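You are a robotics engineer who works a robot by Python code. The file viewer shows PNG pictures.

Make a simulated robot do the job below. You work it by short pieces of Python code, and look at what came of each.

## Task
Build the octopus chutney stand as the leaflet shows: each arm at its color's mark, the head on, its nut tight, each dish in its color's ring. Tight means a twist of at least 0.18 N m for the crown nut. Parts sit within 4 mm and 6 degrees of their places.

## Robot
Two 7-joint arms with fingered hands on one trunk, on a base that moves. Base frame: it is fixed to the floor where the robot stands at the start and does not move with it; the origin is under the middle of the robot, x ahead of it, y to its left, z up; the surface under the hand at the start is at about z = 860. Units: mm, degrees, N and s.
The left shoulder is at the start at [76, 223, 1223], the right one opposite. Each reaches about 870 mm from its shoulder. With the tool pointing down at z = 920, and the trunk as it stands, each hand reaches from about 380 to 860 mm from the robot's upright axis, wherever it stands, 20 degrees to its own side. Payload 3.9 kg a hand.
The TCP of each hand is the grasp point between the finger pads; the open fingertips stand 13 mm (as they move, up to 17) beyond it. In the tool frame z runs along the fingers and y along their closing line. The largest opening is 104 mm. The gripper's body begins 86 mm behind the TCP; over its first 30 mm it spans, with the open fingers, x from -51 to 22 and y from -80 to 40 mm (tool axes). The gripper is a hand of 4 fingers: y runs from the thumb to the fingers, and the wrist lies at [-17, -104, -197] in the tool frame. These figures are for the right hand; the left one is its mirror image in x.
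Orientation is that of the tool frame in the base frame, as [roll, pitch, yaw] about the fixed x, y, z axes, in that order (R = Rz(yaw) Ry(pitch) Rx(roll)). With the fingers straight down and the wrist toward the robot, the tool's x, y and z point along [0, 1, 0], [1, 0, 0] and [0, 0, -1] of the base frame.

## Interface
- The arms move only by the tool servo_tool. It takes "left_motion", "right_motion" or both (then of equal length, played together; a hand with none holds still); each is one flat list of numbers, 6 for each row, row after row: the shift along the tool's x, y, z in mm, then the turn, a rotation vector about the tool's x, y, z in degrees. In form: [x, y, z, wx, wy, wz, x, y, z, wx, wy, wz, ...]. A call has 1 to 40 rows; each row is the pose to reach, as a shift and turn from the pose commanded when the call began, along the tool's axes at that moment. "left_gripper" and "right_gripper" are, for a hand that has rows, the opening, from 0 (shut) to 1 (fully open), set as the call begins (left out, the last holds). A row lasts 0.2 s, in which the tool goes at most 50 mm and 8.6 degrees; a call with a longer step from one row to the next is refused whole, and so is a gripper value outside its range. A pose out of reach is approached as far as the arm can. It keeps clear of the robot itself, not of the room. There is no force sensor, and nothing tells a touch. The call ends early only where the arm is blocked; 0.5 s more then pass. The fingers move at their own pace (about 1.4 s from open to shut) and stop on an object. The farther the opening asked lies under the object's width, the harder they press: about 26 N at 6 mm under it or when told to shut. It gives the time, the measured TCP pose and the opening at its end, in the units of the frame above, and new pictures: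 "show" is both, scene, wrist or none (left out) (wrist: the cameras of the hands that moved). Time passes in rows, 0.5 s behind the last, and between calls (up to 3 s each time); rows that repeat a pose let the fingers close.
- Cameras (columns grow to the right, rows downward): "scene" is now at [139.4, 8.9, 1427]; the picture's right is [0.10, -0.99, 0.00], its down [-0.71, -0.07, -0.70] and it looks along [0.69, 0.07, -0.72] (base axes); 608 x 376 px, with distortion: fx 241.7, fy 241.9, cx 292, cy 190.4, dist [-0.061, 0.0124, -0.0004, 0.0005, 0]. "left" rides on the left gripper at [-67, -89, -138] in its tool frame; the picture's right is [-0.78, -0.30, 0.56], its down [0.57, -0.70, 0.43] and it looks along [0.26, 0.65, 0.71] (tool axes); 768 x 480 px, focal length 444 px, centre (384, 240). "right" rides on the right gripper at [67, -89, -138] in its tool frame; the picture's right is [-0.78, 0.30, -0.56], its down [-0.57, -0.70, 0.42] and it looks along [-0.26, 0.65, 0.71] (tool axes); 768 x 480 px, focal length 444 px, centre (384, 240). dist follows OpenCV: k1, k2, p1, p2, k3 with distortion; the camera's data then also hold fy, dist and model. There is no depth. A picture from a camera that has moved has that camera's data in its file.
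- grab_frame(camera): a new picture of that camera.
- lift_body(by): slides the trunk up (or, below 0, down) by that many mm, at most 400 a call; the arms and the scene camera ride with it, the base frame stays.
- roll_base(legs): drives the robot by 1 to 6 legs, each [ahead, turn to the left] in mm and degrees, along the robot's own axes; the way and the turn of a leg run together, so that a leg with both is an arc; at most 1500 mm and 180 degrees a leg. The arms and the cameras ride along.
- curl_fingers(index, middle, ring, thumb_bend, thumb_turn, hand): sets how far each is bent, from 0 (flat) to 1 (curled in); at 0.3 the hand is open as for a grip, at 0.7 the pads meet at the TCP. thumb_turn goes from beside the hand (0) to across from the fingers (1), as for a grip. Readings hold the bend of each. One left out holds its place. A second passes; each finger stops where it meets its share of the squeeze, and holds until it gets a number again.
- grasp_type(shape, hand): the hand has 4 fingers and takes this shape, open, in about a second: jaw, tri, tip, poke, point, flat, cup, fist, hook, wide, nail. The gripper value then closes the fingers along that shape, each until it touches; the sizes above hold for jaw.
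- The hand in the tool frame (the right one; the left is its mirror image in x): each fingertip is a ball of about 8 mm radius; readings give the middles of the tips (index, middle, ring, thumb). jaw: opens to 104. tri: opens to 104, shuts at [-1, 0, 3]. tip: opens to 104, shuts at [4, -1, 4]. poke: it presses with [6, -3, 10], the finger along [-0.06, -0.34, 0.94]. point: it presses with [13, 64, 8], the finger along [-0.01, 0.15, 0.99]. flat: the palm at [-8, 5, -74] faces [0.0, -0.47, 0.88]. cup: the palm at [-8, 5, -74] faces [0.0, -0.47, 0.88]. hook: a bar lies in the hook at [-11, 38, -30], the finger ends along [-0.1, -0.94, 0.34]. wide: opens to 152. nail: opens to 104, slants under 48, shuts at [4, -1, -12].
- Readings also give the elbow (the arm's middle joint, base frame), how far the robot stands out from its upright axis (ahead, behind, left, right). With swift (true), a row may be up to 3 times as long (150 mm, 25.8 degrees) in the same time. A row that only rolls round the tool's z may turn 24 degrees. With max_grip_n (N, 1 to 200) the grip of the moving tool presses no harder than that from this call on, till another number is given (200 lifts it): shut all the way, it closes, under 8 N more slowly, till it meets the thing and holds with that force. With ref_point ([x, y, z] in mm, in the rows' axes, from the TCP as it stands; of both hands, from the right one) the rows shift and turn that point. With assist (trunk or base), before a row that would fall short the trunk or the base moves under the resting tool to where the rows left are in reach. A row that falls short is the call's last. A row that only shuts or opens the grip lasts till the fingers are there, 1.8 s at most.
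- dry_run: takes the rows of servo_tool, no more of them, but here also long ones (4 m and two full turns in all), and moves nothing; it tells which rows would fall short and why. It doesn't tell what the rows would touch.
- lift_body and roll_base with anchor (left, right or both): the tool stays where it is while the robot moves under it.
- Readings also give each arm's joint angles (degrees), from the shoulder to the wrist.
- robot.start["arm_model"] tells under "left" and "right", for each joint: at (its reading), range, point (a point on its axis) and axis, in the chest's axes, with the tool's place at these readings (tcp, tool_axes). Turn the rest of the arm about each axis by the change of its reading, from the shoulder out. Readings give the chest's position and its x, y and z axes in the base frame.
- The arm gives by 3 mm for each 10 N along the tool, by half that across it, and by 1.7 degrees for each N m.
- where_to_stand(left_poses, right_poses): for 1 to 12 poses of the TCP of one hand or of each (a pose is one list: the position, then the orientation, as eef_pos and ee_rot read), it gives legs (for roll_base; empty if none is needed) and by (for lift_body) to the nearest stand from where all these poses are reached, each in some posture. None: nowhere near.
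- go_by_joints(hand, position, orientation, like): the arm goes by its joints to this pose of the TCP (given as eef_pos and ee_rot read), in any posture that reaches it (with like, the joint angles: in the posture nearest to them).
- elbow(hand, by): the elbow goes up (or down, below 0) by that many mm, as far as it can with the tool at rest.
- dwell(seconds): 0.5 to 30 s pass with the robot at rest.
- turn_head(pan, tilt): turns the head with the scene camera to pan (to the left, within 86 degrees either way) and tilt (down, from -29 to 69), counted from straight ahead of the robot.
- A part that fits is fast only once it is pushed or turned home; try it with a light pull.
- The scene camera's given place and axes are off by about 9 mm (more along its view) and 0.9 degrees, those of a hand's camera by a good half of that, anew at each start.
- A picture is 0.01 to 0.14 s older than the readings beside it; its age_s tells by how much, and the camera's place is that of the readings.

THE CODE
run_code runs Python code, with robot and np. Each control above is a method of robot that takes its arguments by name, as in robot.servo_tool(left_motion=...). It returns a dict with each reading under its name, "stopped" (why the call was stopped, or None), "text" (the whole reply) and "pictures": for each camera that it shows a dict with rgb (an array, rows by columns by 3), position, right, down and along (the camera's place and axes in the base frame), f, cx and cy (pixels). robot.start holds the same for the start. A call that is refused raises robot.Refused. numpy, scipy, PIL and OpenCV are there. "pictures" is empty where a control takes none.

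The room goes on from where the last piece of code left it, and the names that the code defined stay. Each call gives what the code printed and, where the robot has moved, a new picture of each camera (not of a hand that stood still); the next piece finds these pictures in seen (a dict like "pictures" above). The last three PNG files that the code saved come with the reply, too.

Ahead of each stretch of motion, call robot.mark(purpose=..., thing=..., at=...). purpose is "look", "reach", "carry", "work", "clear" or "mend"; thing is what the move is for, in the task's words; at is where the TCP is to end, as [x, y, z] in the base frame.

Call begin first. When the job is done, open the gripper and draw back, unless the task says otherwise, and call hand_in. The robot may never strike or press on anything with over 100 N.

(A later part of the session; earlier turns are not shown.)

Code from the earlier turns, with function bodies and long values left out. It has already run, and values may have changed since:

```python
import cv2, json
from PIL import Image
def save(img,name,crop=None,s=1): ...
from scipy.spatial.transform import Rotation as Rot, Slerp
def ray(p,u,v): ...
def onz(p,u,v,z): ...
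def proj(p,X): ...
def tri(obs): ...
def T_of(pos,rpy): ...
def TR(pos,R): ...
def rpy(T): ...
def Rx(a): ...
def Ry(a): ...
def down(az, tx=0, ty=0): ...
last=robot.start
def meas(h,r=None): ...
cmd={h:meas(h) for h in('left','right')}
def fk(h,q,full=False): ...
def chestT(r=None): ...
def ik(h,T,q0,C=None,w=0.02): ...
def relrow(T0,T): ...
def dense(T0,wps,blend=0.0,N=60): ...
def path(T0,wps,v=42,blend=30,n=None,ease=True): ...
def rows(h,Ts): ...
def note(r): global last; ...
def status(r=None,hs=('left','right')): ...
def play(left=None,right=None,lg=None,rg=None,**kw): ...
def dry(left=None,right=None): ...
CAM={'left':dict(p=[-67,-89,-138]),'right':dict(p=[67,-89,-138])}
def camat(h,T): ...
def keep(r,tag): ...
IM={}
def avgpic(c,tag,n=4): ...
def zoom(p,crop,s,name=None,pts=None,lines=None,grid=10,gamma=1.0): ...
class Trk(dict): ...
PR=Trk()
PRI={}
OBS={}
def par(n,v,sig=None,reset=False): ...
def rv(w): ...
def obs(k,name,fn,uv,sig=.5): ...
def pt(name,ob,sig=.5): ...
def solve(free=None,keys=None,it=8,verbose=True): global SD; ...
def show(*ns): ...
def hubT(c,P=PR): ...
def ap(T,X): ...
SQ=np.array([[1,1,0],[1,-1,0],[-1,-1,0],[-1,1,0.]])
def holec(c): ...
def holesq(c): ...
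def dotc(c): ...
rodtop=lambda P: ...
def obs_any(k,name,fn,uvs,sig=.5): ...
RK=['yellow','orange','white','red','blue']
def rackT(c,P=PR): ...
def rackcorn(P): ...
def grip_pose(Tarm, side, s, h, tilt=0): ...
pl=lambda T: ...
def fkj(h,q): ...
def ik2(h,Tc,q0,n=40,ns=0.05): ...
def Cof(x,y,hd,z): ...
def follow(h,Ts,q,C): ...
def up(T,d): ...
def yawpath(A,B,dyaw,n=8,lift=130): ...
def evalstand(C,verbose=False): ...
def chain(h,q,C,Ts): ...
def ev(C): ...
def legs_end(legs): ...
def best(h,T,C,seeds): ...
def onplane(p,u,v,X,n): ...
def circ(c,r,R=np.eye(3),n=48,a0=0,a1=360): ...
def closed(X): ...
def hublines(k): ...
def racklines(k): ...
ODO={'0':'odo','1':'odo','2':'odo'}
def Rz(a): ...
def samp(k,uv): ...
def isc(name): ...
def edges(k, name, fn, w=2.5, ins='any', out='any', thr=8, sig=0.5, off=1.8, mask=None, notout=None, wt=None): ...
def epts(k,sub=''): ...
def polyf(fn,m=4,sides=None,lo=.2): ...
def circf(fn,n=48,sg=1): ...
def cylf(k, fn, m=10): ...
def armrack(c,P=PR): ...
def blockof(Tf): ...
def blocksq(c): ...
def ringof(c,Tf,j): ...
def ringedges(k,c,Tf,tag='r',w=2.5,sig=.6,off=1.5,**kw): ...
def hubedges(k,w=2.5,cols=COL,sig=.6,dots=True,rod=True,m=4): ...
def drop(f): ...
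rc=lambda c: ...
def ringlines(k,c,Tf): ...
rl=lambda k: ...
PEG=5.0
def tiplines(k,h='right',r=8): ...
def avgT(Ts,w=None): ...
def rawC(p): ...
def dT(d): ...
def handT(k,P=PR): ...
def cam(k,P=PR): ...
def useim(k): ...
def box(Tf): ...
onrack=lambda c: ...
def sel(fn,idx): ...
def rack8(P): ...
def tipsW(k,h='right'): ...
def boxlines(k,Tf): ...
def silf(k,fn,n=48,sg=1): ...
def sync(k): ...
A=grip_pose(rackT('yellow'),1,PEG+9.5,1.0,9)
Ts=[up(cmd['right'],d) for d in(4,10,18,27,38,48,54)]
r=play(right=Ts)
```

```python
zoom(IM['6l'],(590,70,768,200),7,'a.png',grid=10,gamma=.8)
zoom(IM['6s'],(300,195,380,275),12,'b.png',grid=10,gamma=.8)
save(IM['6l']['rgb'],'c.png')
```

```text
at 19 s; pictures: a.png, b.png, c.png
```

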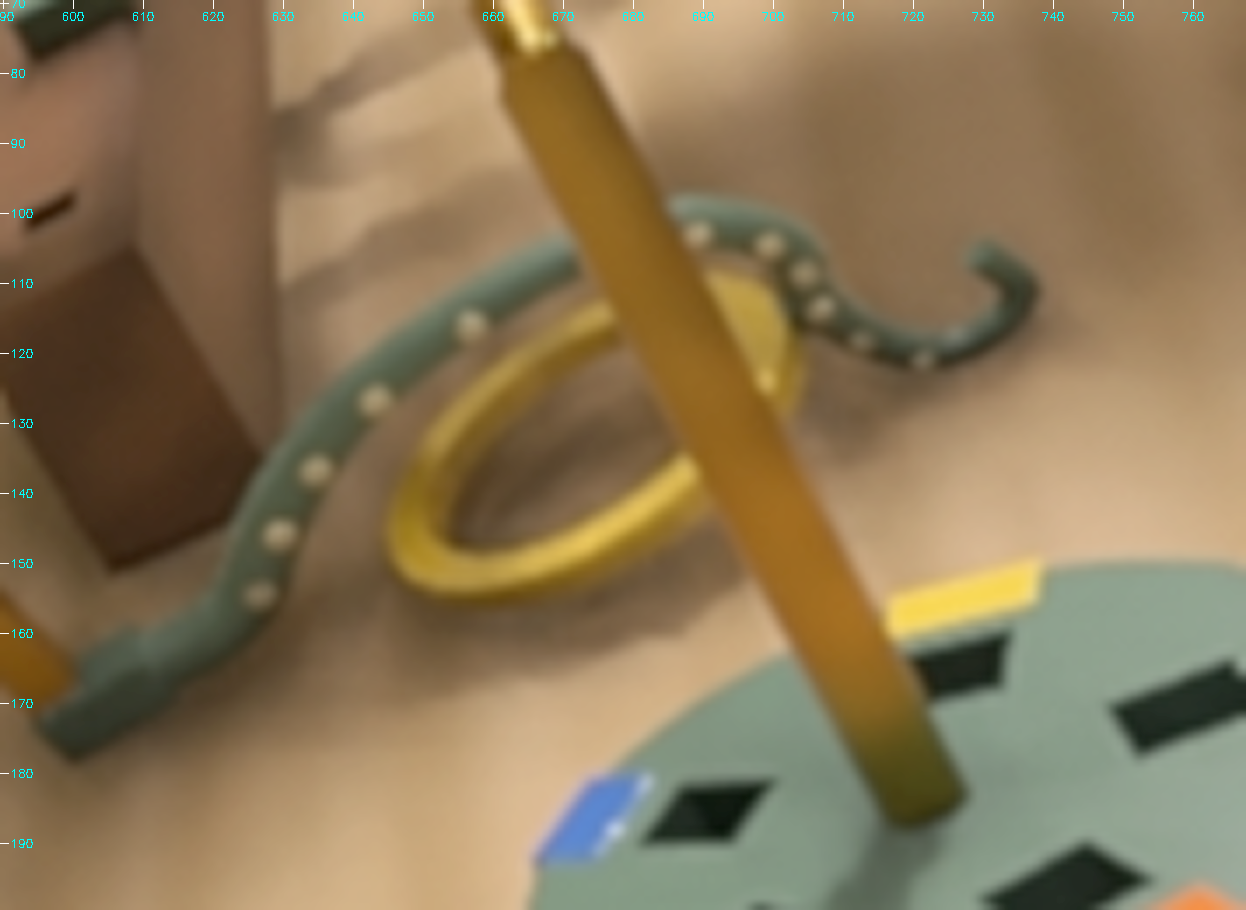

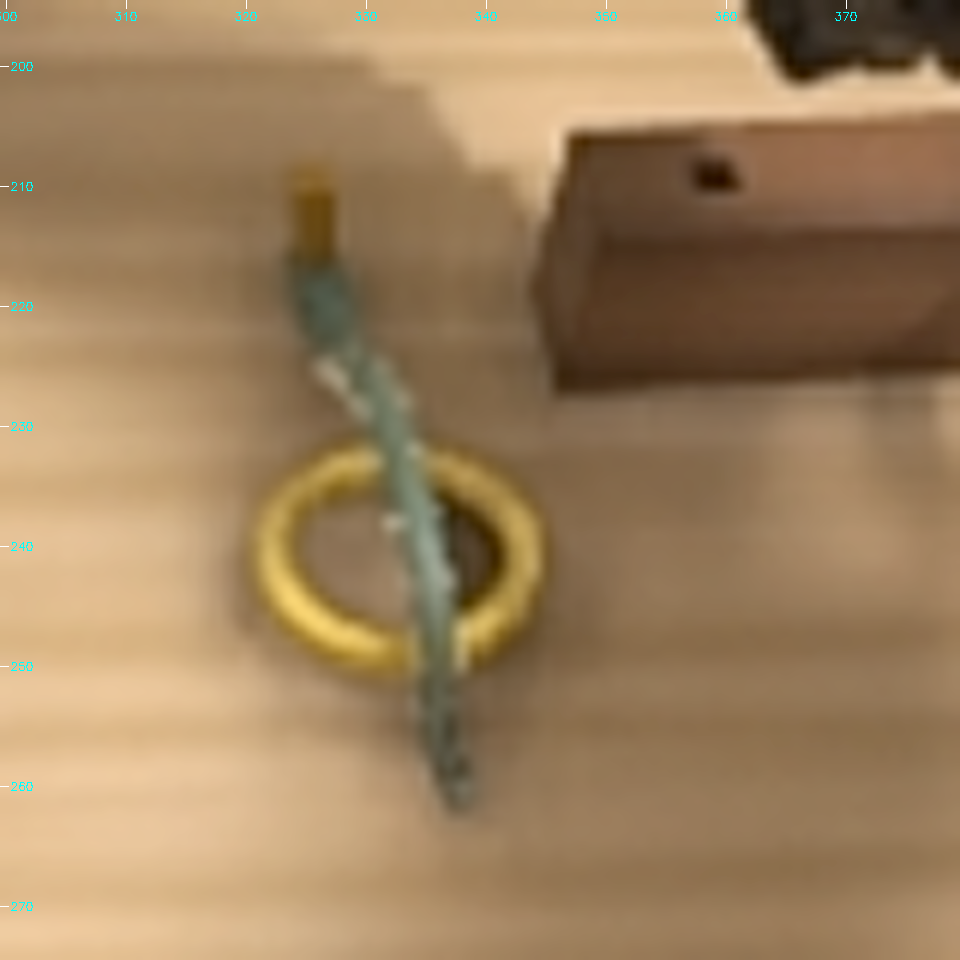

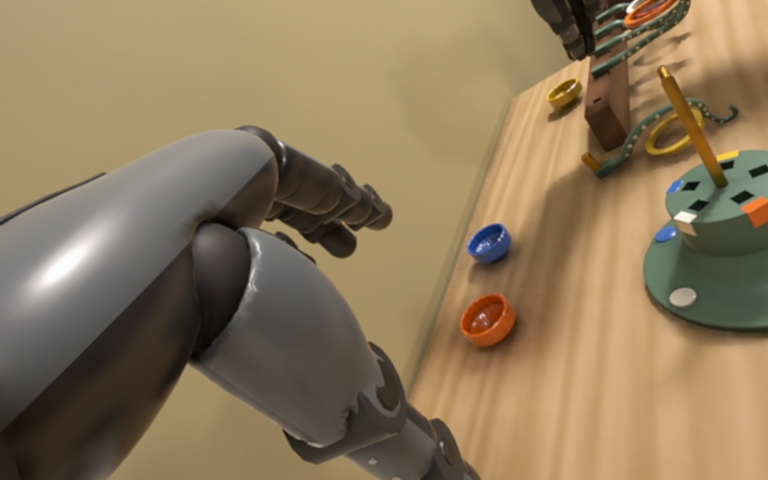

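```python
def warp(k,T,xr,zr,s=6,name=None,gamma=.8,plane='xz',lines=()):
    xs=np.arange(xr[0],xr[1],1/s);zs=np.arange(zr[1],zr[0],-1/s);X,Z=np.meshgrid(xs,zs)
    Pn=np.stack([X,0*X,Z] if plane=='xz' else [X,Z,0*X],-1).reshape(-1,3)
    uv=proj(cam(k),ap(T,Pn)).reshape(*X.shape,2).astype(np.float32)
    w=cv2.remap(IM[k]['rgb'],uv[...,0],uv[...,1],cv2.INTER_CUBIC);w=np.ascontiguousarray((255*(w/255.)**gamma).astype(np.uint8))
    for x in range(int(np.ceil(xr[0]/10))*10,int(xr[1]),10):
        for z in range(int(np.ceil(zr[0]/10))*10,int(zr[1]),10):cv2.circle(w,(int((x-xr[0])*s),int((zr[1]-z)*s)),1,(0,255,255),-1)
        cv2.putText(w,str(x),(int((x-xr[0])*s)-8,12),0,.4,(0,255,255),1)
    for z in range(int(np.ceil(zr[0]/10))*10,int(zr[1]),10):cv2.putText(w,str(z),(0,int((zr[1]-z)*s)+4),0,.4,(0,255,255),1)
    for l in lines:cv2.polylines(w,[(np.array([[(x-xr[0])*s,(zr[1]-z)*s] for x,z in l])*16).astype(np.int32)],False,(255,0,255),1,cv2.LINE_AA,4)
    if name:Image.fromarray(w).save(name)
    return w
for n in list(PR):
    if n.startswith('e_'):PRI[n]=(np.zeros(6),np.array([.65,.65,.65,.11,.11,.11]))
def useim(k): par('e_'+k,np.zeros(6),[.65,.65,.65,.11,.11,.11])
obs('5r','rackb',sel(rack8,[0,1,4,5]),[(298.2,391),(374.7,431),(260,426),(321.2,456.5)],.7)
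obs('6r','rackb',sel(rack8,[0,1,4,5]),[(265.7,423.5),(327.5,453.3),(240.5,445.5),(291.5,470.5)],1)
par('peg',[5,4.6,24],[2,1,5]);par('rhole',[5,5.1])
rackhole=lambda c:(lambda P:ap(rackT(c,P),SQ*P['rhole'][1]+[P['rhole'][0],0,P['rackb'][4]-P['rack'][2]]))
solve(it=3)
obs_any('6r','rhole',rackhole('yellow'),[(317,364.3),(336.5,373.3),(327.7,394),(308.7,384)],.5)
for k in('5r','6r'):
    ringedges(k,'blue',onrack('blue'),w=3,sig=.7);ringedges(k,'red',onrack('red'),w=3,sig=.7)
for k in('5l','6l'):hubedges(k,3)
solve(it=4);show('rhole','hub','rack','cam_right','arm_red','arm_blue')
pegT=lambda T:T@TR([PEG,0,-PR['blockh'][0]],np.eye(3))
a=warp('3l',pegT(armrack('yellow')),(-15,160),(-40,55),7)
b=warp('5r',pegT(armrack('blue')),(-15,160),(-40,65),7)
Image.fromarray(np.vstack([a,b])).save('a.png')
a=warp('5r',pegT(armrack('red')),(-15,110),(-45,30),8)
b=warp('1r',pegT(armrack('red')),(-15,110),(-45,30),8)
Image.fromarray(np.vstack([a,b])).save('b.png')
a=warp('6l',pegT(armrack('orange')),(-15,130),(-20,60),8)
b=warp('6l',pegT(armrack('white')),(-15,130),(-20,60),8)
Image.fromarray(np.vstack([a,b])).save('c.png')
```

```text
worst [(('1s', 'hblue'), 1.0), (('3l', 'bwhite'), 1.0), (('1r', 'rring0blue'), 1.0), (('1s', 'rackb'), 0.9), (('3l', 'rackb'), 0.9), (('4r', 'byellow'), 0.9), (('x', 'block_on_rack'), 0.9), (('1s', 'hubrim'), 0.8)]
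worst [(('x', 'block_on_rack'), 1.1), (('1s', 'hblue'), 1.0), (('3l', 'bwhite'), 1.0), (('1r', 'rring0blue'), 1.0), (('1s', 'rackb'), 0.9), (('3l', 'rackb'), 0.9), (('4r', 'byellow'), 0.9), (('1s', 'hred'), 0.8)]
rhole [4.8  5.44] +- [0.34 0.09]
hub [602.85 186.23 931.53 201.75] +- [0.58 0.84 1.33 0.13]
rack [783.95 -44.54 933.92 196.46] +- [0.7  0.7  1.53 0.16]
cam_right [-6.09 -3.14  2.16  0.34  0.03 -0.38] +- [1.08 0.96 1.44 0.12 0.11 0.13]
arm_red [89.46 -6.44] +- [0.34 0.66]
arm_blue [89.75 15.65] +- [0.35 0.41]
at 19 s; pictures: a.png, b.png, c.png
```

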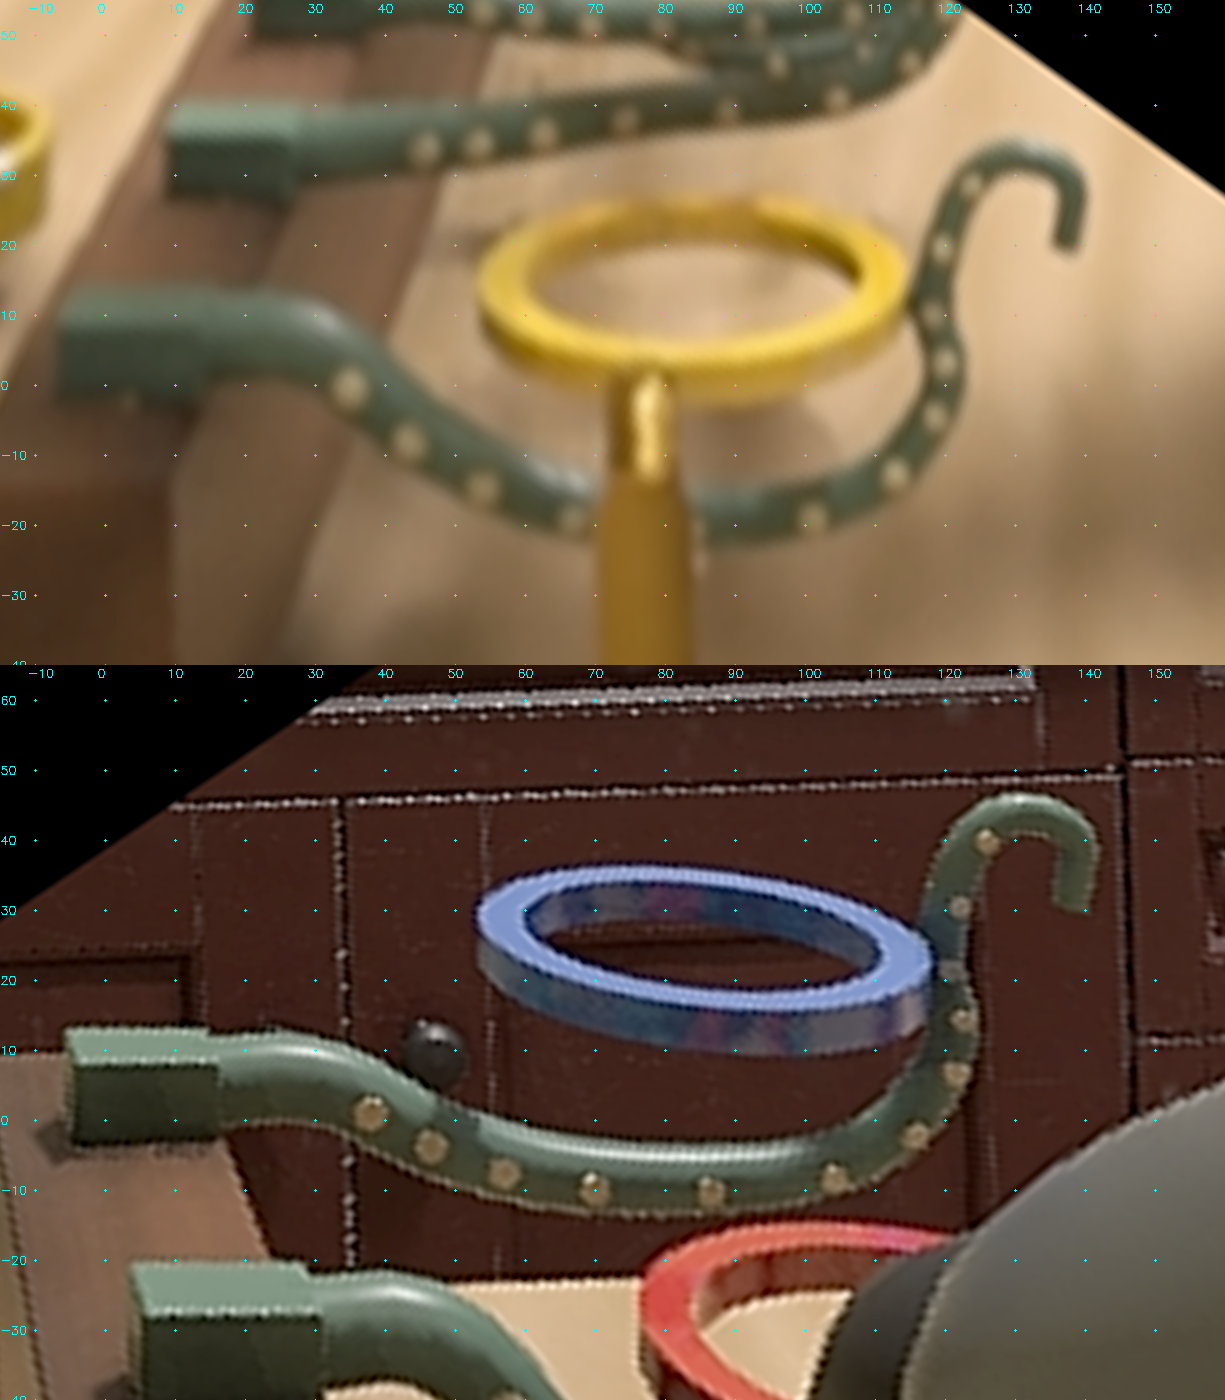

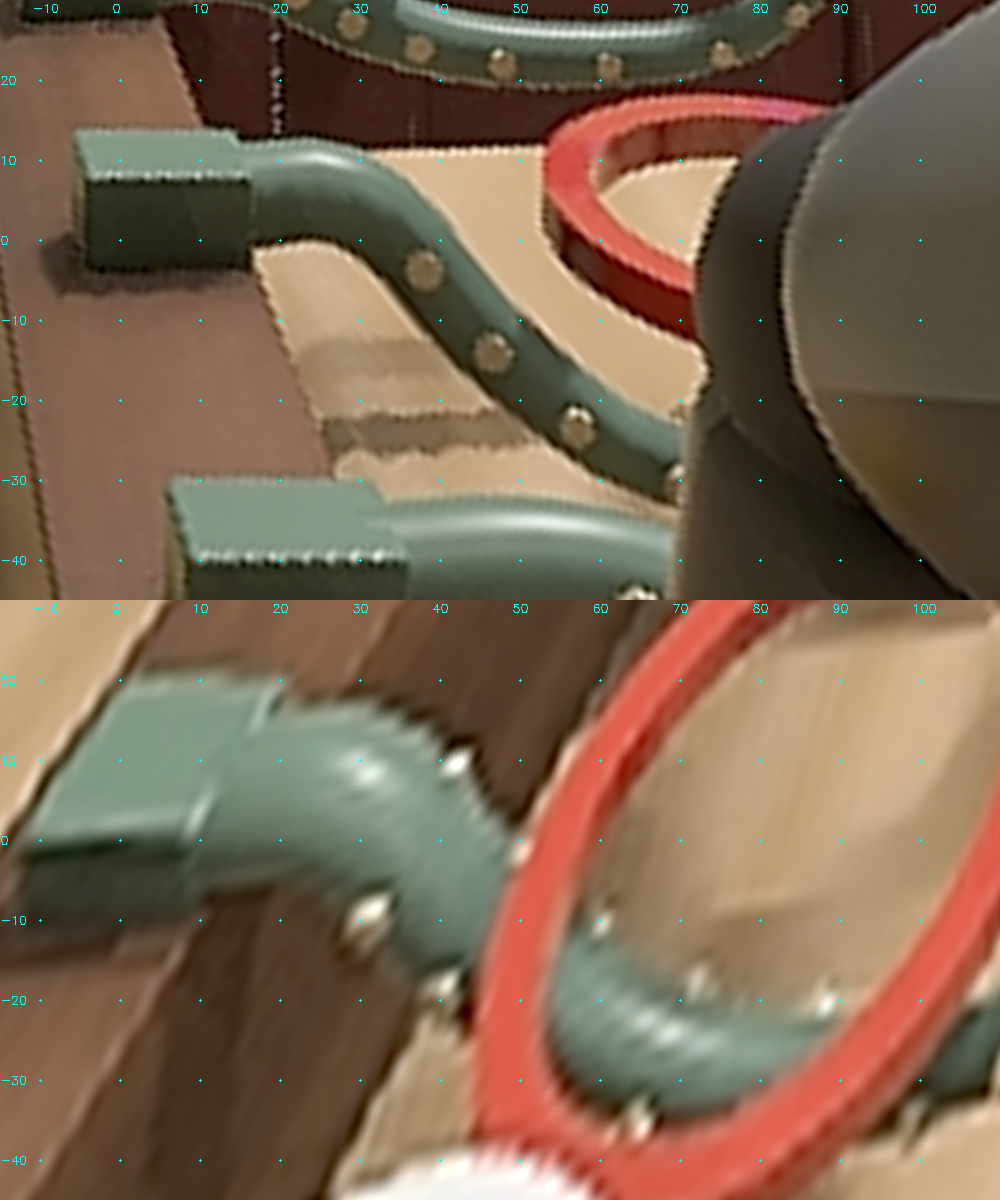

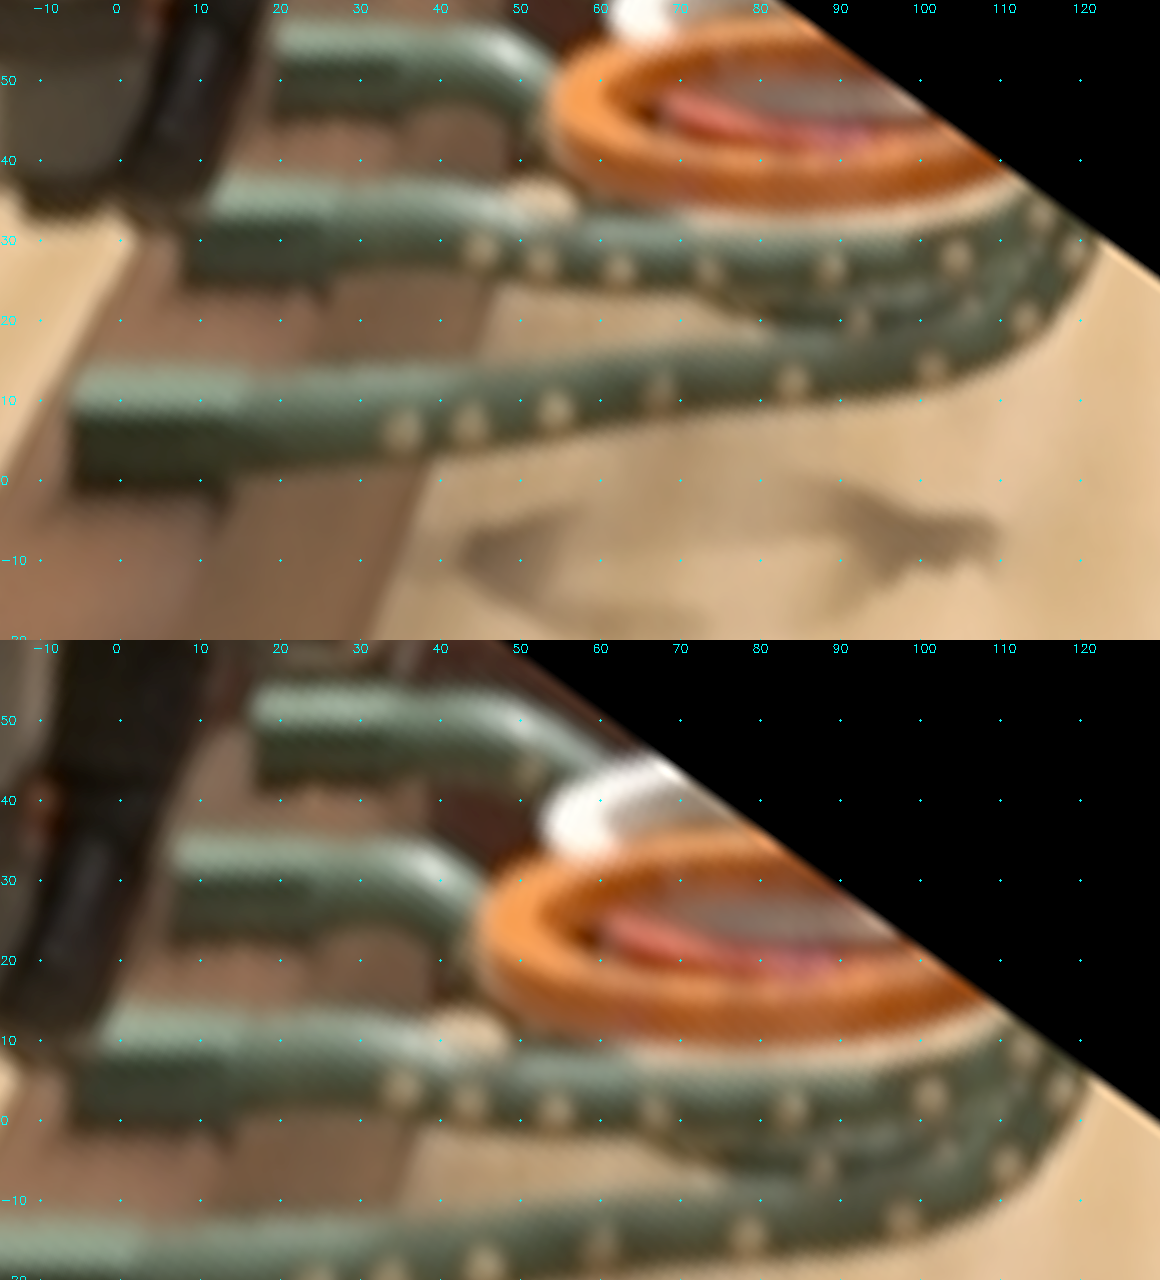

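```python
def toolplane(k,y):
    T=handT(k[:-1]+'r')@TR([0,y,0],np.diag([1,-1,-1.]));return T
a=warp('5l',toolplane('5l',10),(-70,40),(-20,100),7,gamma=.55)
b=warp('4l',toolplane('4l',10),(-70,40),(-20,100),7,gamma=.55)
Image.fromarray(np.hstack([a,b])).save('a.png')
zoom(IM['6s'],(330,140,420,215),12,'b.png',gamma=.5,lines=tiplines('6s'))
# fallen yellow arm
zoom(IM['6l'],(570,130,660,190),12,'c.png',gamma=.8)
```

```text
at 19 s; pictures: a.png, b.png, c.png
```

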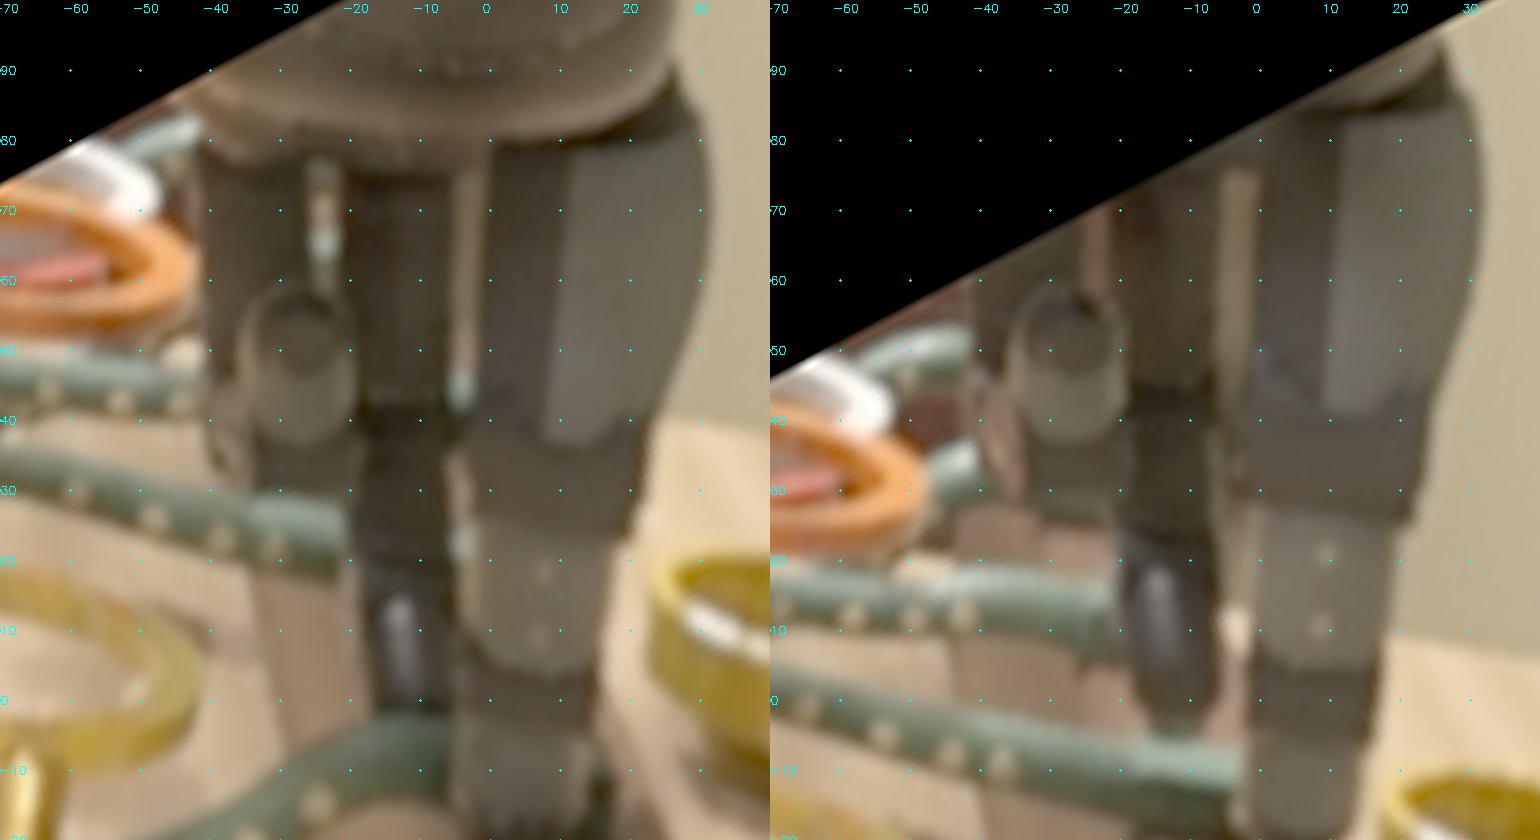

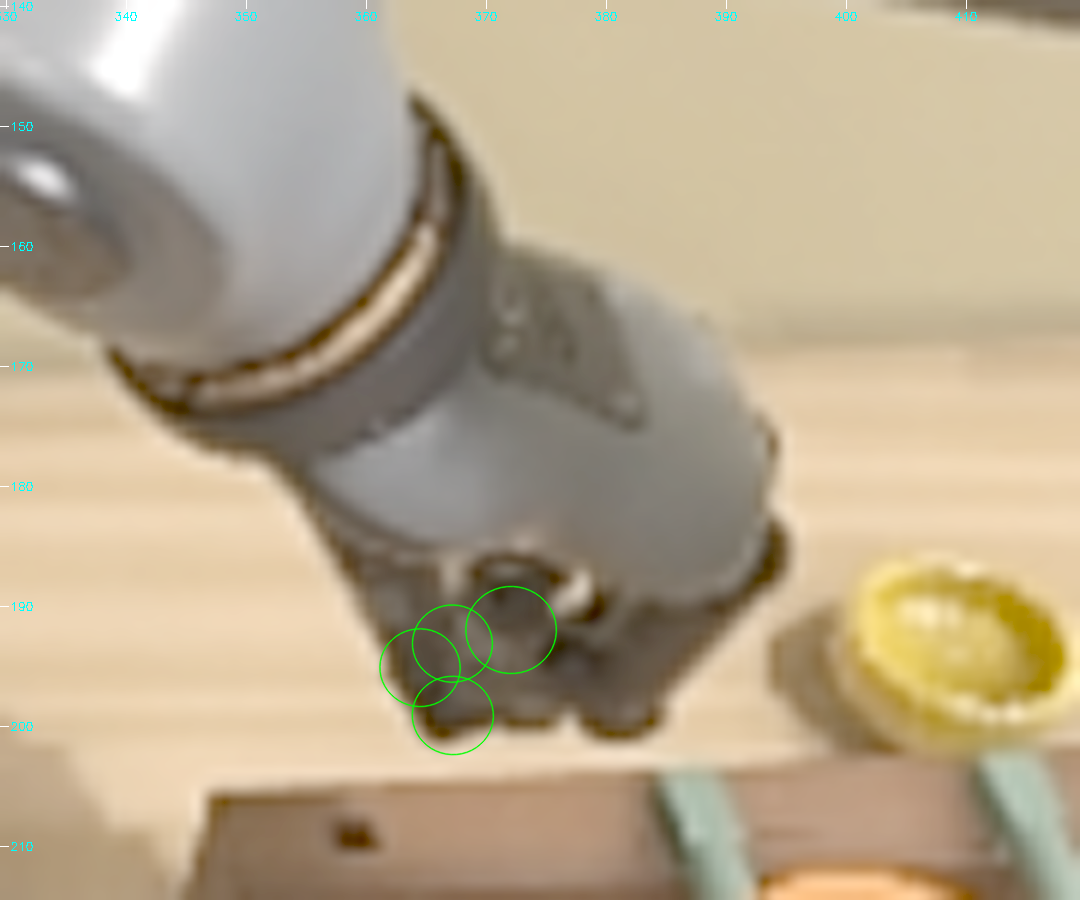

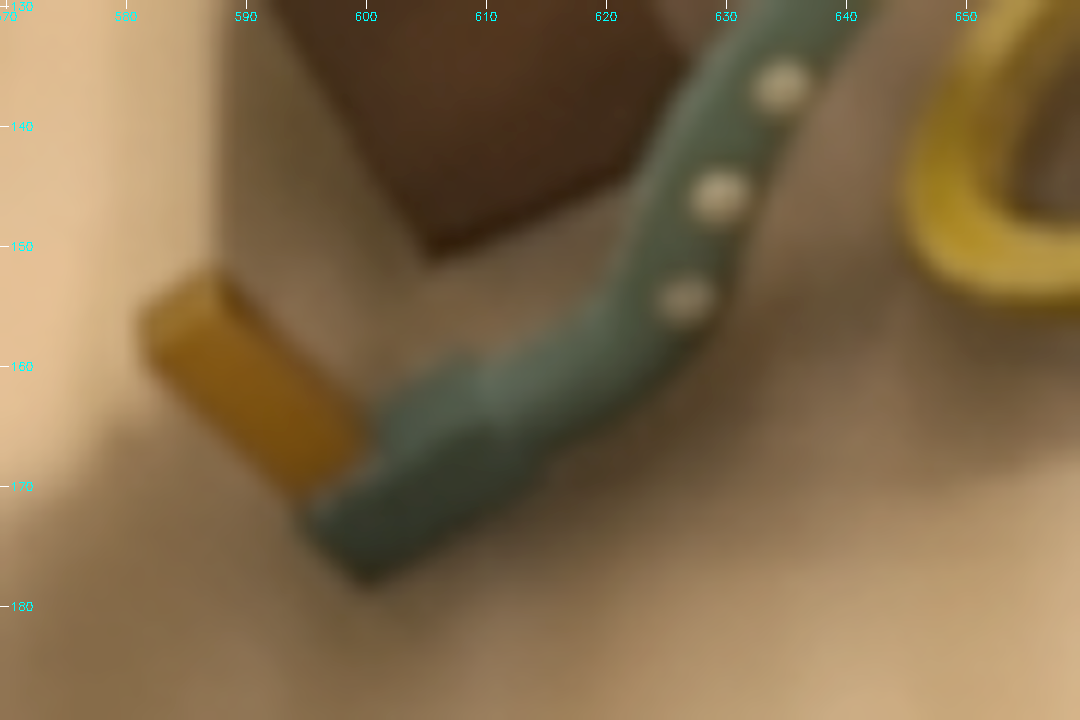

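```python
CL={'yellow':np.array([(15,6.5),(22,7.3),(28,6.3),(35,2),(43,-5),(53,-12),(66,-17.5),(85,-19.3),(100,-17.5),(112,-11),(119,3),(118.5,12),(120,22),(124,29.5),(131,32),(137.5,28),(137.3,20)]),
 'red':np.array([(15,5.8),(24,6.5),(30,4.5),(38,-2),(46,-12),(57,-21.5),(69,-27.5),(85,-30)]),
 'blue':np.array([(15,5.5),(25,6.2),(32,5),(38,2.5),(46,-1.5),(57,-5.5),(70,-8),(85,-9),(103,-7.5),(115,-1),(121,12),(121,30),(125,40),(132,43.5),(139,39),(138,31)]),
 'orange':np.array([(15,7),(25,7.7),(35,8.3),(44,9),(55,10.5),(68,12.5),(85,14)]),
 'white':np.array([(15,6.5),(25,7),(35,6),(44,4.7),(55,3.5),(68,2.8)])}
def pegT(T,P=PR):return T@TR([PEG,0,-P['blockh'][0]],np.eye(3))
def unpeg(T,P=PR):return T@TR([-PEG,0,P['blockh'][0]],np.eye(3))
def cl3(c):return np.c_[CL[c][:,0],np.zeros(len(CL[c])),CL[c][:,1]]
def posepar(n,T0,sig):
    par(n,np.zeros(6),sig,reset=True);T0=T0.copy();return lambda P:T0@dT(P[n])
def pegbox(Tf):
    def f(P):
        w=P['peg'][1];a=SQ*w+[P['peg'][0]-PEG,0,0];return ap(pegT(Tf(P),P),np.vstack([a,a-[0,0,P['peg'][2]]]))
    return f
def armlines(k,c,Tf):
    X=proj(cam(k),pegbox(Tf)(PR))
    return boxlines(k,Tf)+ringlines(k,c,Tf)+[X[[0,1,2,3,0,4,5,6,7,4]],X[[1,5]],X[[2,6]],X[[3,7]],proj(cam(k),ap(pegT(Tf(PR)),cl3(c)))]
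PR['peg'][:]=[4.8,4.5,22];PRI['peg']=(np.array([4.8,4.5,22]),np.array([.3,1,5]))
fall=posepar('fall',TR([765,55,863],Rz(195)@Rx(180)),[50,50,50,40,40,40])
pegtip=lambda Tf:(lambda P:pegbox(Tf)(P)[4:].mean(0))
ringc=lambda c,Tf,dz=-3:(lambda P:ap(Tf(P),[P['arm_'+c][0],0,P['arm_'+c][1]+dz])[0])
obs('6l','f_pegtip',pegtip(fall),(584.5,154.5),.8);obs('6s','f_pegtip',pegtip(fall),(325.5,209.3),.6)
obs('6l','f_ring',ringc('yellow',fall),(674.5,132),1);obs('6s','f_ring',ringc('yellow',fall),(332.7,241.1),.4)
obs('6l','f_blk',sel(box(fall),[1,5]),[(600,178.3),(594,172.3)],1)
obs('6l','f_tip',lambda P:ap(pegT(fall(P),P),cl3('yellow')[-1]),(730,106),1.5)
obs('6s','f_arch',lambda P:ap(pegT(fall(P),P),cl3('yellow')[7]),(334.6,238),[.5,3])
obs('6s','f_tip',lambda P:ap(pegT(fall(P),P),cl3('yellow')[-2]),(337.5,260),[.5,1.5])
OBS[('x','f_table')]=lambda P:np.array([box(fall)(P)[:,2].min()-P['ztab'][0],ap(pegT(fall(P),P),cl3('yellow'))[:,2].min()-2.3-P['ztab'][0]])/1.0
OBS[('x','f_table2')]=lambda P:np.array([circ(*ringof('yellow',fall,0)(P)[:3])[:,2].min()-P['ztab'][0]])/1.0
hubedges('6s',1.5,m=1,rod=False,cols=[])
for c in RK[1:]:ringedges('6s',c,onrack(c),w=1.5,off=1,sig=1.2)
solve(free=['fall','peg','e_6s'],it=20);solve(it=3)
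F=pegT(fall(PR));print(F,rpy(F));show('fall','peg')
print(ap(F,cl3('yellow')))
zoom(IM['6l'],(570,80,750,190),7,'a.png',lines=armlines('6l','yellow',fall))
zoom(IM['6s'],(300,195,380,275),12,'b.png',lines=armlines('6s','yellow',fall))
```

```text
worst [(('x', 'f_table2'), 5.4), (('6s', 'f_arch'), 1.3), (('6s', 'f_pegtip'), 1.0), (('6s', 'dotblue'), 0.6), (('6s', 'rring1blue'), 0.6), (('6l', 'f_blk'), 0.5), (('6s', 'f_tip'), 0.5), (('6s', 'hubrim'), 0.5)]
worst [(('x', 'f_table2'), 5.1), (('6s', 'f_arch'), 1.3), (('x', 'block_on_rack'), 1.1), (('1s', 'hblue'), 1.0), (('3l', 'bwhite'), 1.0), (('1r', 'rring0blue'), 1.0), (('1s', 'rackb'), 0.9), (('3l', 'rackb'), 0.9)]
[[ -0.92  -0.36  -0.18 772.96]
 [ -0.37   0.93   0.01  40.7 ]
 [  0.16   0.07  -0.98 875.84]
 [  0.     0.     0.     1.  ]] [ 175.87   -9.21 -158.22]
fall [ -7.   -14.7   -0.97  -3.57   9.44  -6.43] +- [0.92 2.36 1.72 2.66 0.49 1.1 ]
peg [ 4.75  4.5  24.43] +- [0.29 1.   1.15]
[[758.07  35.25 871.84]
 [751.51  32.69 872.17]
 [746.19  30.49 874.12]
 [740.52  27.89 879.47]
 [734.42  24.91 887.65]
 [726.48  21.19 896.14]
 [715.52  16.39 903.64]
 [698.42   9.41 908.45]
 [684.36   3.93 909.08]
 [672.22  -0.41 904.6 ]
 [663.35  -2.87 891.94]
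 [662.24  -2.62 883.  ]
 [659.11  -3.09 873.39]
 [654.13  -4.5  866.65]
 [647.28  -7.04 865.31]
 [642.02  -9.45 870.29]
 [643.6   -9.44 878.13]]
at 19 s; pictures: a.png, b.png
```

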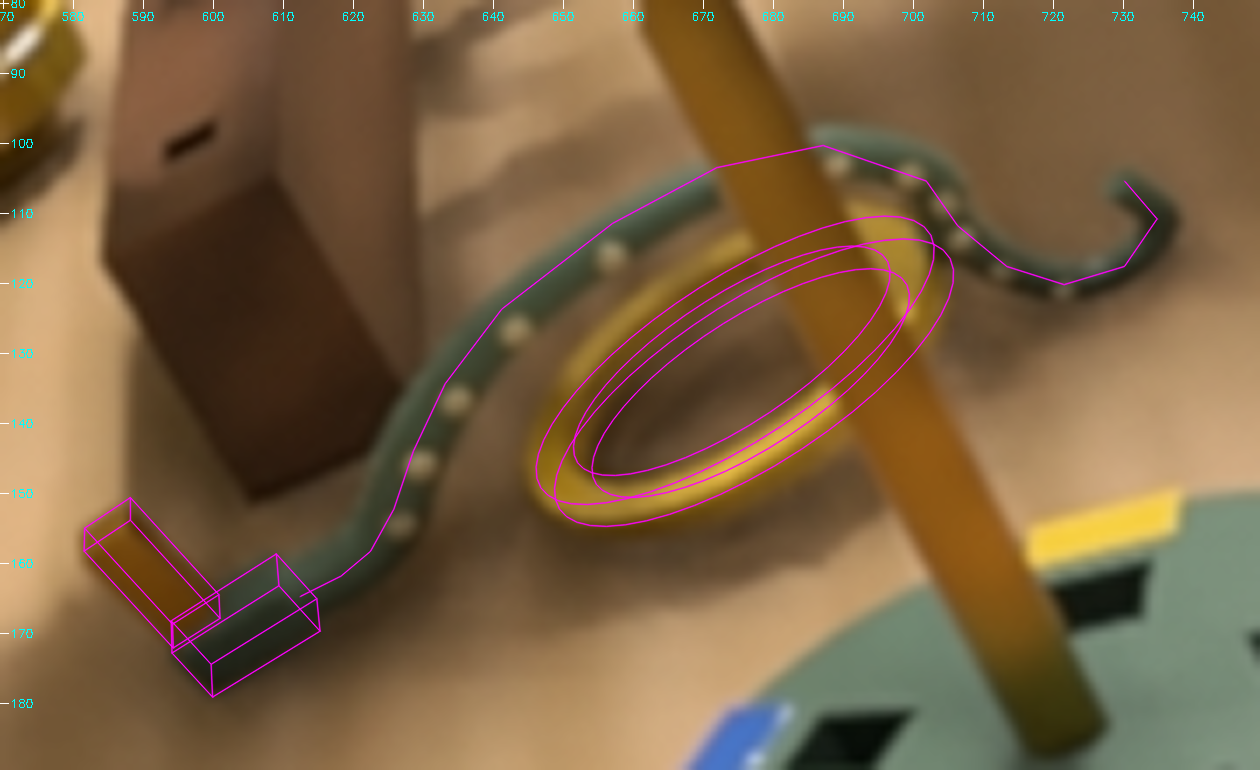

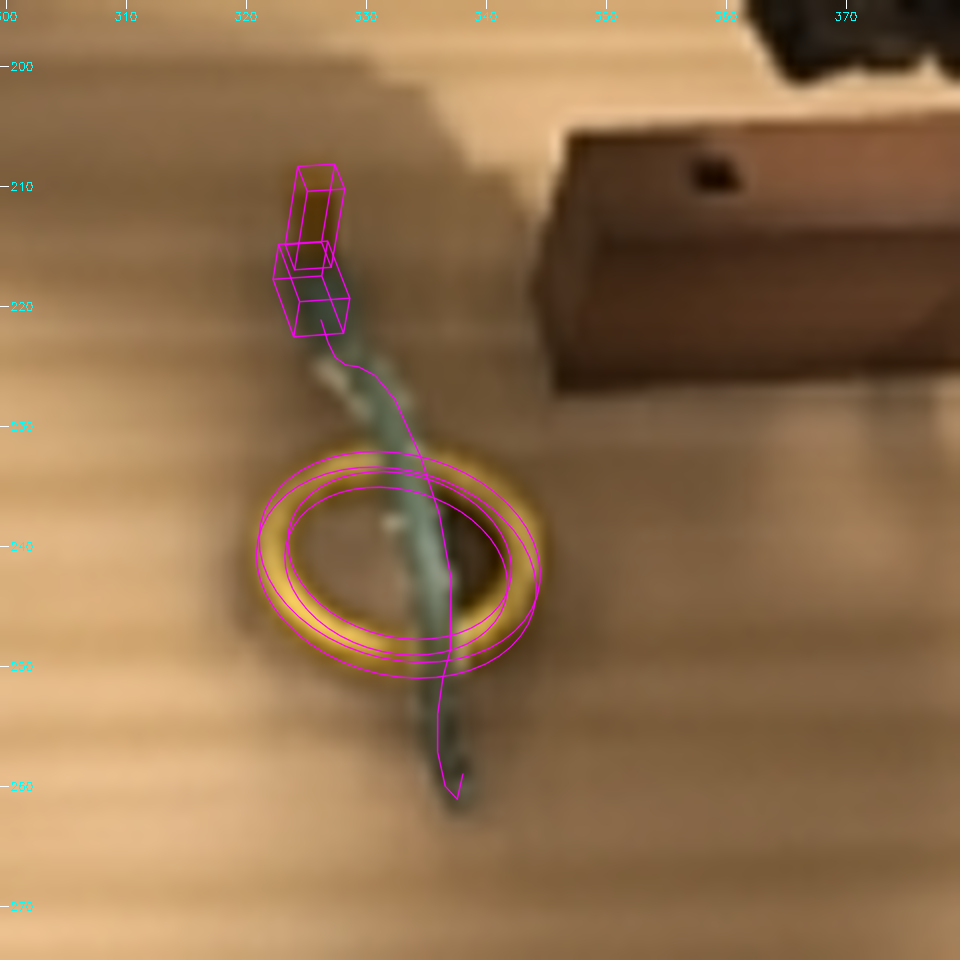

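```python
OBS.pop(('x','f_table2'));solve(free=['fall','peg','e_6s'],it=20)
F=pegT(fall(PR));print(F[:3,3],rpy(F),PR['peg']);print(ap(F,cl3('yellow')[6:9]))
# grips in the arm's peg frame: (side, s, h, tilt)
GR=dict(yellow=(1,30.3,4.3,20),red=(1,29.7,2.5,28),blue=(1,30.5,2.8,13),orange=(-1,33.5,5.7,-4),white=(-1,33.5,3.3,-7))
GR['yellow']=(1,29.8,1.2,21);GR['red']=(1,29.0,0.7,28);GR['blue']=(1,30.2,1.8,13)
def G(c):return grip_pose(np.eye(4),*GR[c])
tipsS=np.array([[7.8,11,0.5],[-11.2,11,0.5],[0.3,-11,0]])
for c in GR:
    Gi=np.linalg.inv(G(c));b=ap(Gi,cl3(c)[:7]);o=np.argsort(b[:,0])
    print(c,'tips',ap(G(c),tipsS)[:,[0,2]].round(1).tolist(),'bar z at tips',np.interp(tipsS[:,0],b[o,0],b[o,2]).round(1),'ringfinger',ap(G(c),[[-41,0,-30],[-21,0,-28],[-21,0,-15]])[:,[0,2]].round(0).tolist(),'+x/-x edge',ap(G(c),[[25,0,-70],[-51,0,-90]])[:,[0,2]].round(0).tolist())
# left grip on the arch: tool z = +Z arm, tool -x (index) toward the tip
GL=TR([84,0,-19.3+2.5],np.array([[-1,0,0],[0,-1,0],[0,0,1.]]).T)
AL=F@GL;print('left pick',AL[:3,3],AL[:3,:3].T)
C=chestT();qLn=np.array(last['left_joint angles']);qRn=np.array(last['right_joint angles'])
def segdist(p,a,b):
    t=np.clip((p-a)@(b-a)/((b-a)@(b-a)),0,1);return np.linalg.norm(a+t*(b-a)-p)
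res,q=chain('left',qLn,C,[up(AL,180),AL]);pp=ap(C,fkj('left',q)[3]);print(res,q.round(),'elbow',pp[3],'wrist',pp[5],pp[6],'rod to forearm',segdist(rodtop(PR),pp[3],pp[5]),segdist(rodtop(PR),pp[5],pp[6]),'cam',(AL@CAM['left'])[:3,3]);qLp=q
BY=hubT('yellow')@G('yellow')
def hand_over(pos,psi,al,be=0):
    R=Rz(psi)@np.array([[-1,0,0],[0,0,-1],[0,-1,0.]]).T@Rx(al)@Ry(be)
    return TR(np.array(pos)-R@[60,0,-8],R)
print(hand_over([650,0,1200],0,15)[:3,:3].T)
for pos in([660,20,1190],[720,20,1190],[660,-40,1150]):
  for psi in(0,15,30):
    for al in(-25,-10,10):
        Hh=hand_over(pos,psi,al);TL=Hh@GL;TRr=Hh@G('yellow')
        r1,q1=chain('left',qLp,C,[up(AL,200),TL]);r2,q2=chain('right',qRn,C,[TRr@TR([0,0,-100],np.eye(3)),TRr,up(BY,120),BY])
        print(pos,psi,al,Hh[:3,2].round(1),r1,r2)
```

```text
worst [(('6s', 'f_arch'), 1.3), (('6s', 'f_pegtip'), 0.8), (('6s', 'dotblue'), 0.6), (('6s', 'rring1blue'), 0.6), (('6s', 'f_tip'), 0.5), (('6s', 'hubrim'), 0.5), (('6l', 'f_blk'), 0.4), (('6l', 'f_tip'), 0.4)]
[772.91  40.7  876.04] [ 176.51   -9.21 -158.33] [ 4.75  4.5  24.36]
[[715.35  16.68 903.85]
 [698.23   9.76 908.67]
 [684.16   4.29 909.3 ]]
yellow tips [[22.3, 3.5], [40.1, -3.3], [29.5, 1.3]] bar z at tips [-3.2 -0.2 -3.5] ringfinger [[79.0, 15.0], [59.0, 20.0], [55.0, 8.0]] +x/-x edge [[32.0, 76.0], [110.0, 67.0]]
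red tips [[21.9, 3.9], [38.7, -5.0], [28.7, 0.8]] bar z at tips [-2.4 -1.  -3.7] ringfinger [[79.0, 8.0], [61.0, 16.0], [55.0, 4.0]] +x/-x edge [[40.0, 74.0], [116.0, 56.0]]
blue tips [[22.5, 3.1], [41.0, -1.2], [29.9, 1.9]] bar z at tips [-2.6 -1.5 -3.4] ringfinger [[77.0, 22.0], [57.0, 24.0], [54.0, 12.0]] +x/-x edge [[22.0, 76.0], [100.0, 78.0]]
orange tips [[41.2, 4.7], [22.3, 6.0], [33.8, 5.7]] bar z at tips [-3.7 -1.  -2.6] ringfinger [[-5.0, 38.0], [15.0, 35.0], [14.0, 22.0]] +x/-x edge [[63.0, 74.0], [-11.0, 99.0]]
white tips [[41.2, 1.9], [22.3, 4.2], [33.8, 3.3]] bar z at tips [-2.7 -2.2 -2.8] ringfinger [[-4.0, 38.0], [16.0, 34.0], [14.0, 21.0]] +x/-x edge [[67.0, 70.0], [-6.0, 99.0]]
left pick [698.72  10.12 906.04] [[ 0.92  0.36 -0.16]
 [ 0.36 -0.93 -0.06]
 [-0.17 -0.   -0.99]]
[(0, 39), (0, 43)] [ 59.  36. -64. 101.  80. -59.  -5.] elbow [ 481.64  382.55 1116.21] wrist [ 710.18  114.03 1103.35] [ 714.6    83.08 1058.03] rod to forearm 81.46339976265881 146.4496833762831 cam [ 628.86   68.92 1058.08]
[[-1.    0.    0.  ]
 [ 0.   -0.26 -0.97]
 [ 0.   -0.97  0.26]]
[660, 20, 1190] 0 -25 [ 0.  -0.9 -0.4] [(0, 39), (0, 23)] [(25, 0), (6, 0), (0, 18), (0, 21)]
[660, 20, 1190] 0 -10 [ 0.  -1.  -0.2] [(0, 39), (0, 26)] [(0, 2), (0, 12), (0, 18), (0, 21)]
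[660, 20, 1190] 0 10 [ 0.  -1.   0.2] [(0, 39), (0, 21)] [(0, 11), (0, 20), (0, 18), (0, 21)]
[660, 20, 1190] 15 -25 [ 0.2 -0.9 -0.4] [(0, 39), (0, 10)] [(0, 19), (0, 20), (0, 18), (0, 21)]
[660, 20, 1190] 15 -10 [ 0.3 -1.  -0.2] [(0, 39), (0, 14)] [(0, 20), (0, 23), (0, 18), (0, 21)]
[660, 20, 1190] 15 10 [ 0.3 -1.   0.2] [(0, 39), (0, 22)] [(0, 25), (0, 28), (0, 18), (0, 21)]
[660, 20, 1190] 30 -25 [ 0.5 -0.8 -0.4] [(0, 39), (0, 2)] [(0, 40), (0, 35), (0, 18), (0, 21)]
[660, 20, 1190] 30 -10 [ 0.5 -0.9 -0.2] [(0, 39), (0, 5)] [(0, 40), (0, 35), (0, 18), (0, 21)]
[660, 20, 1190] 30 10 [ 0.5 -0.9  0.2] [(0, 39), (0, 13)] [(0, 40), (0, 37), (0, 18), (0, 21)]
[720, 20, 1190] 0 -25 [ 0.  -0.9 -0.4] [(0, 39), (0, 38)] [(0, 11), (0, 19), (0, 18), (0, 21)]
[720, 20, 1190] 0 -10 [ 0.  -1.  -0.2] [(0, 39), (0, 33)] [(0, 15), (0, 26), (0, 18), (0, 21)]
[720, 20, 1190] 0 10 [ 0.  -1.   0.2] [(0, 39), (0, 20)] [(0, 24), (0, 32), (0, 18), (0, 21)]
[720, 20, 1190] 15 -25 [ 0.2 -0.9 -0.4] [(0, 39), (0, 23)] [(0, 34), (0, 35), (0, 18), (0, 21)]
[720, 20, 1190] 15 -10 [ 0.3 -1.  -0.2] [(0, 39), (0, 26)] [(0, 35), (0, 38), (0, 18), (0, 21)]
[720, 20, 1190] 15 10 [ 0.3 -1.   0.2] [(0, 39), (0, 20)] [(0, 39), (0, 41), (0, 18), (0, 21)]
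[720, 20, 1190] 30 -25 [ 0.5 -0.8 -0.4] [(0, 39), (0, 11)] [(0, 43), (0, 50), (0, 18), (0, 21)]
[720, 20, 1190] 30 -10 [ 0.5 -0.9 -0.2] [(0, 39), (0, 14)] [(0, 42), (0, 51), (0, 18), (0, 21)]
[720, 20, 1190] 30 10 [ 0.5 -0.9  0.2] [(0, 39), (0, 20)] [(0, 38), (0, 48), (0, 18), (0, 21)]
[660, -40, 1150] 0 -25 [ 0.  -0.9 -0.4] [(0, 39), (0, 25)] [(0, 5), (0, 3), (0, 18), (0, 21)]
[660, -40, 1150] 0 -10 [ 0.  -1.  -0.2] [(0, 39), (0, 30)] [(0, 6), (0, 8), (0, 18), (0, 21)]
[660, -40, 1150] 0 10 [ 0.  -1.   0.2] [(0, 39), (0, 19)] [(0, 11), (0, 16), (0, 18), (0, 21)]
[660, -40, 1150] 15 -25 [ 0.2 -0.9 -0.4] [(0, 39), (0, 12)] [(0, 25), (0, 20), (0, 18), (0, 21)]
[660, -40, 1150] 15 -10 [ 0.3 -1.  -0.2] [(0, 39), (0, 18)] [(0, 24), (0, 22), (0, 18), (0, 21)]
[660, -40, 1150] 15 10 [ 0.3 -1.   0.2] [(0, 39), (0, 19)] [(0, 25), (0, 25), (0, 18), (0, 21)]
[660, -40, 1150] 30 -25 [ 0.5 -0.8 -0.4] [(0, 39), (0, 8)] [(0, 42), (0, 36), (0, 18), (0, 21)]
[660, -40, 1150] 30 -10 [ 0.5 -0.9 -0.2] [(0, 39), (0, 13)] [(0, 43), (0, 35), (0, 18), (0, 21)]
[660, -40, 1150] 30 10 [ 0.5 -0.9  0.2] [(0, 39), (0, 24)] [(0, 41), (0, 34), (0, 18), (0, 21)]
at 19 s; pictures: none, as the robot has not moved
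```

```python
def back(T,d):return T@TR([0,0,-d],np.eye(3))
HO=hand_over([720,20,1190],15,-10)
WR=back(HO@G('yellow'),165);HL=back(AL,45)
def mixT(A,B,t,pos=None):
    R=Slerp([0,1],Rot.from_matrix([A[:3,:3],B[:3,:3]]))(t).as_matrix()
    return TR(A[:3,3]*(1-t)+B[:3,3]*t if pos is None else pos,R)
cmd['left']=handT('6l').copy()
TsL=path(cmd['left'],[mixT(cmd['left'],HL,.5,[668,210,1110]),mixT(cmd['left'],HL,.95,[705,25,1075]),HL],v=42,blend=45)
TsR=path(cmd['right'],[mixT(cmd['right'],WR,.15,[770,-75,1070]),WR],v=45,blend=30)
print(len(TsL),len(TsR),WR[:3,3],WR[:3,2],HL[:3,3])
TsL=[cmd['left'].copy()]*0+TsL
d=dry(left=TsL,right=TsR);print(d['text'])
```

```text
15 15 [ 733.66 -142.77 1161.65] [0.11 0.98 0.16] [706.42  10.23 950.38]
every row is in reach
left fingertips at the last pose, as now bent (base frame): [[716.0, -49.0, 946.0], [737.0, -42.0, 941.0], [760.0, -33.0, 941.0], [684.0, 66.0, 953.0]]
right fingertips at the last pose, as now bent (base frame): [[739.0, -139.0, 1155.0], [722.0, -140.0, 1162.0], [696.0, -201.0, 1161.0], [732.0, -142.0, 1163.0]]
at 19 s; pictures: scene
```

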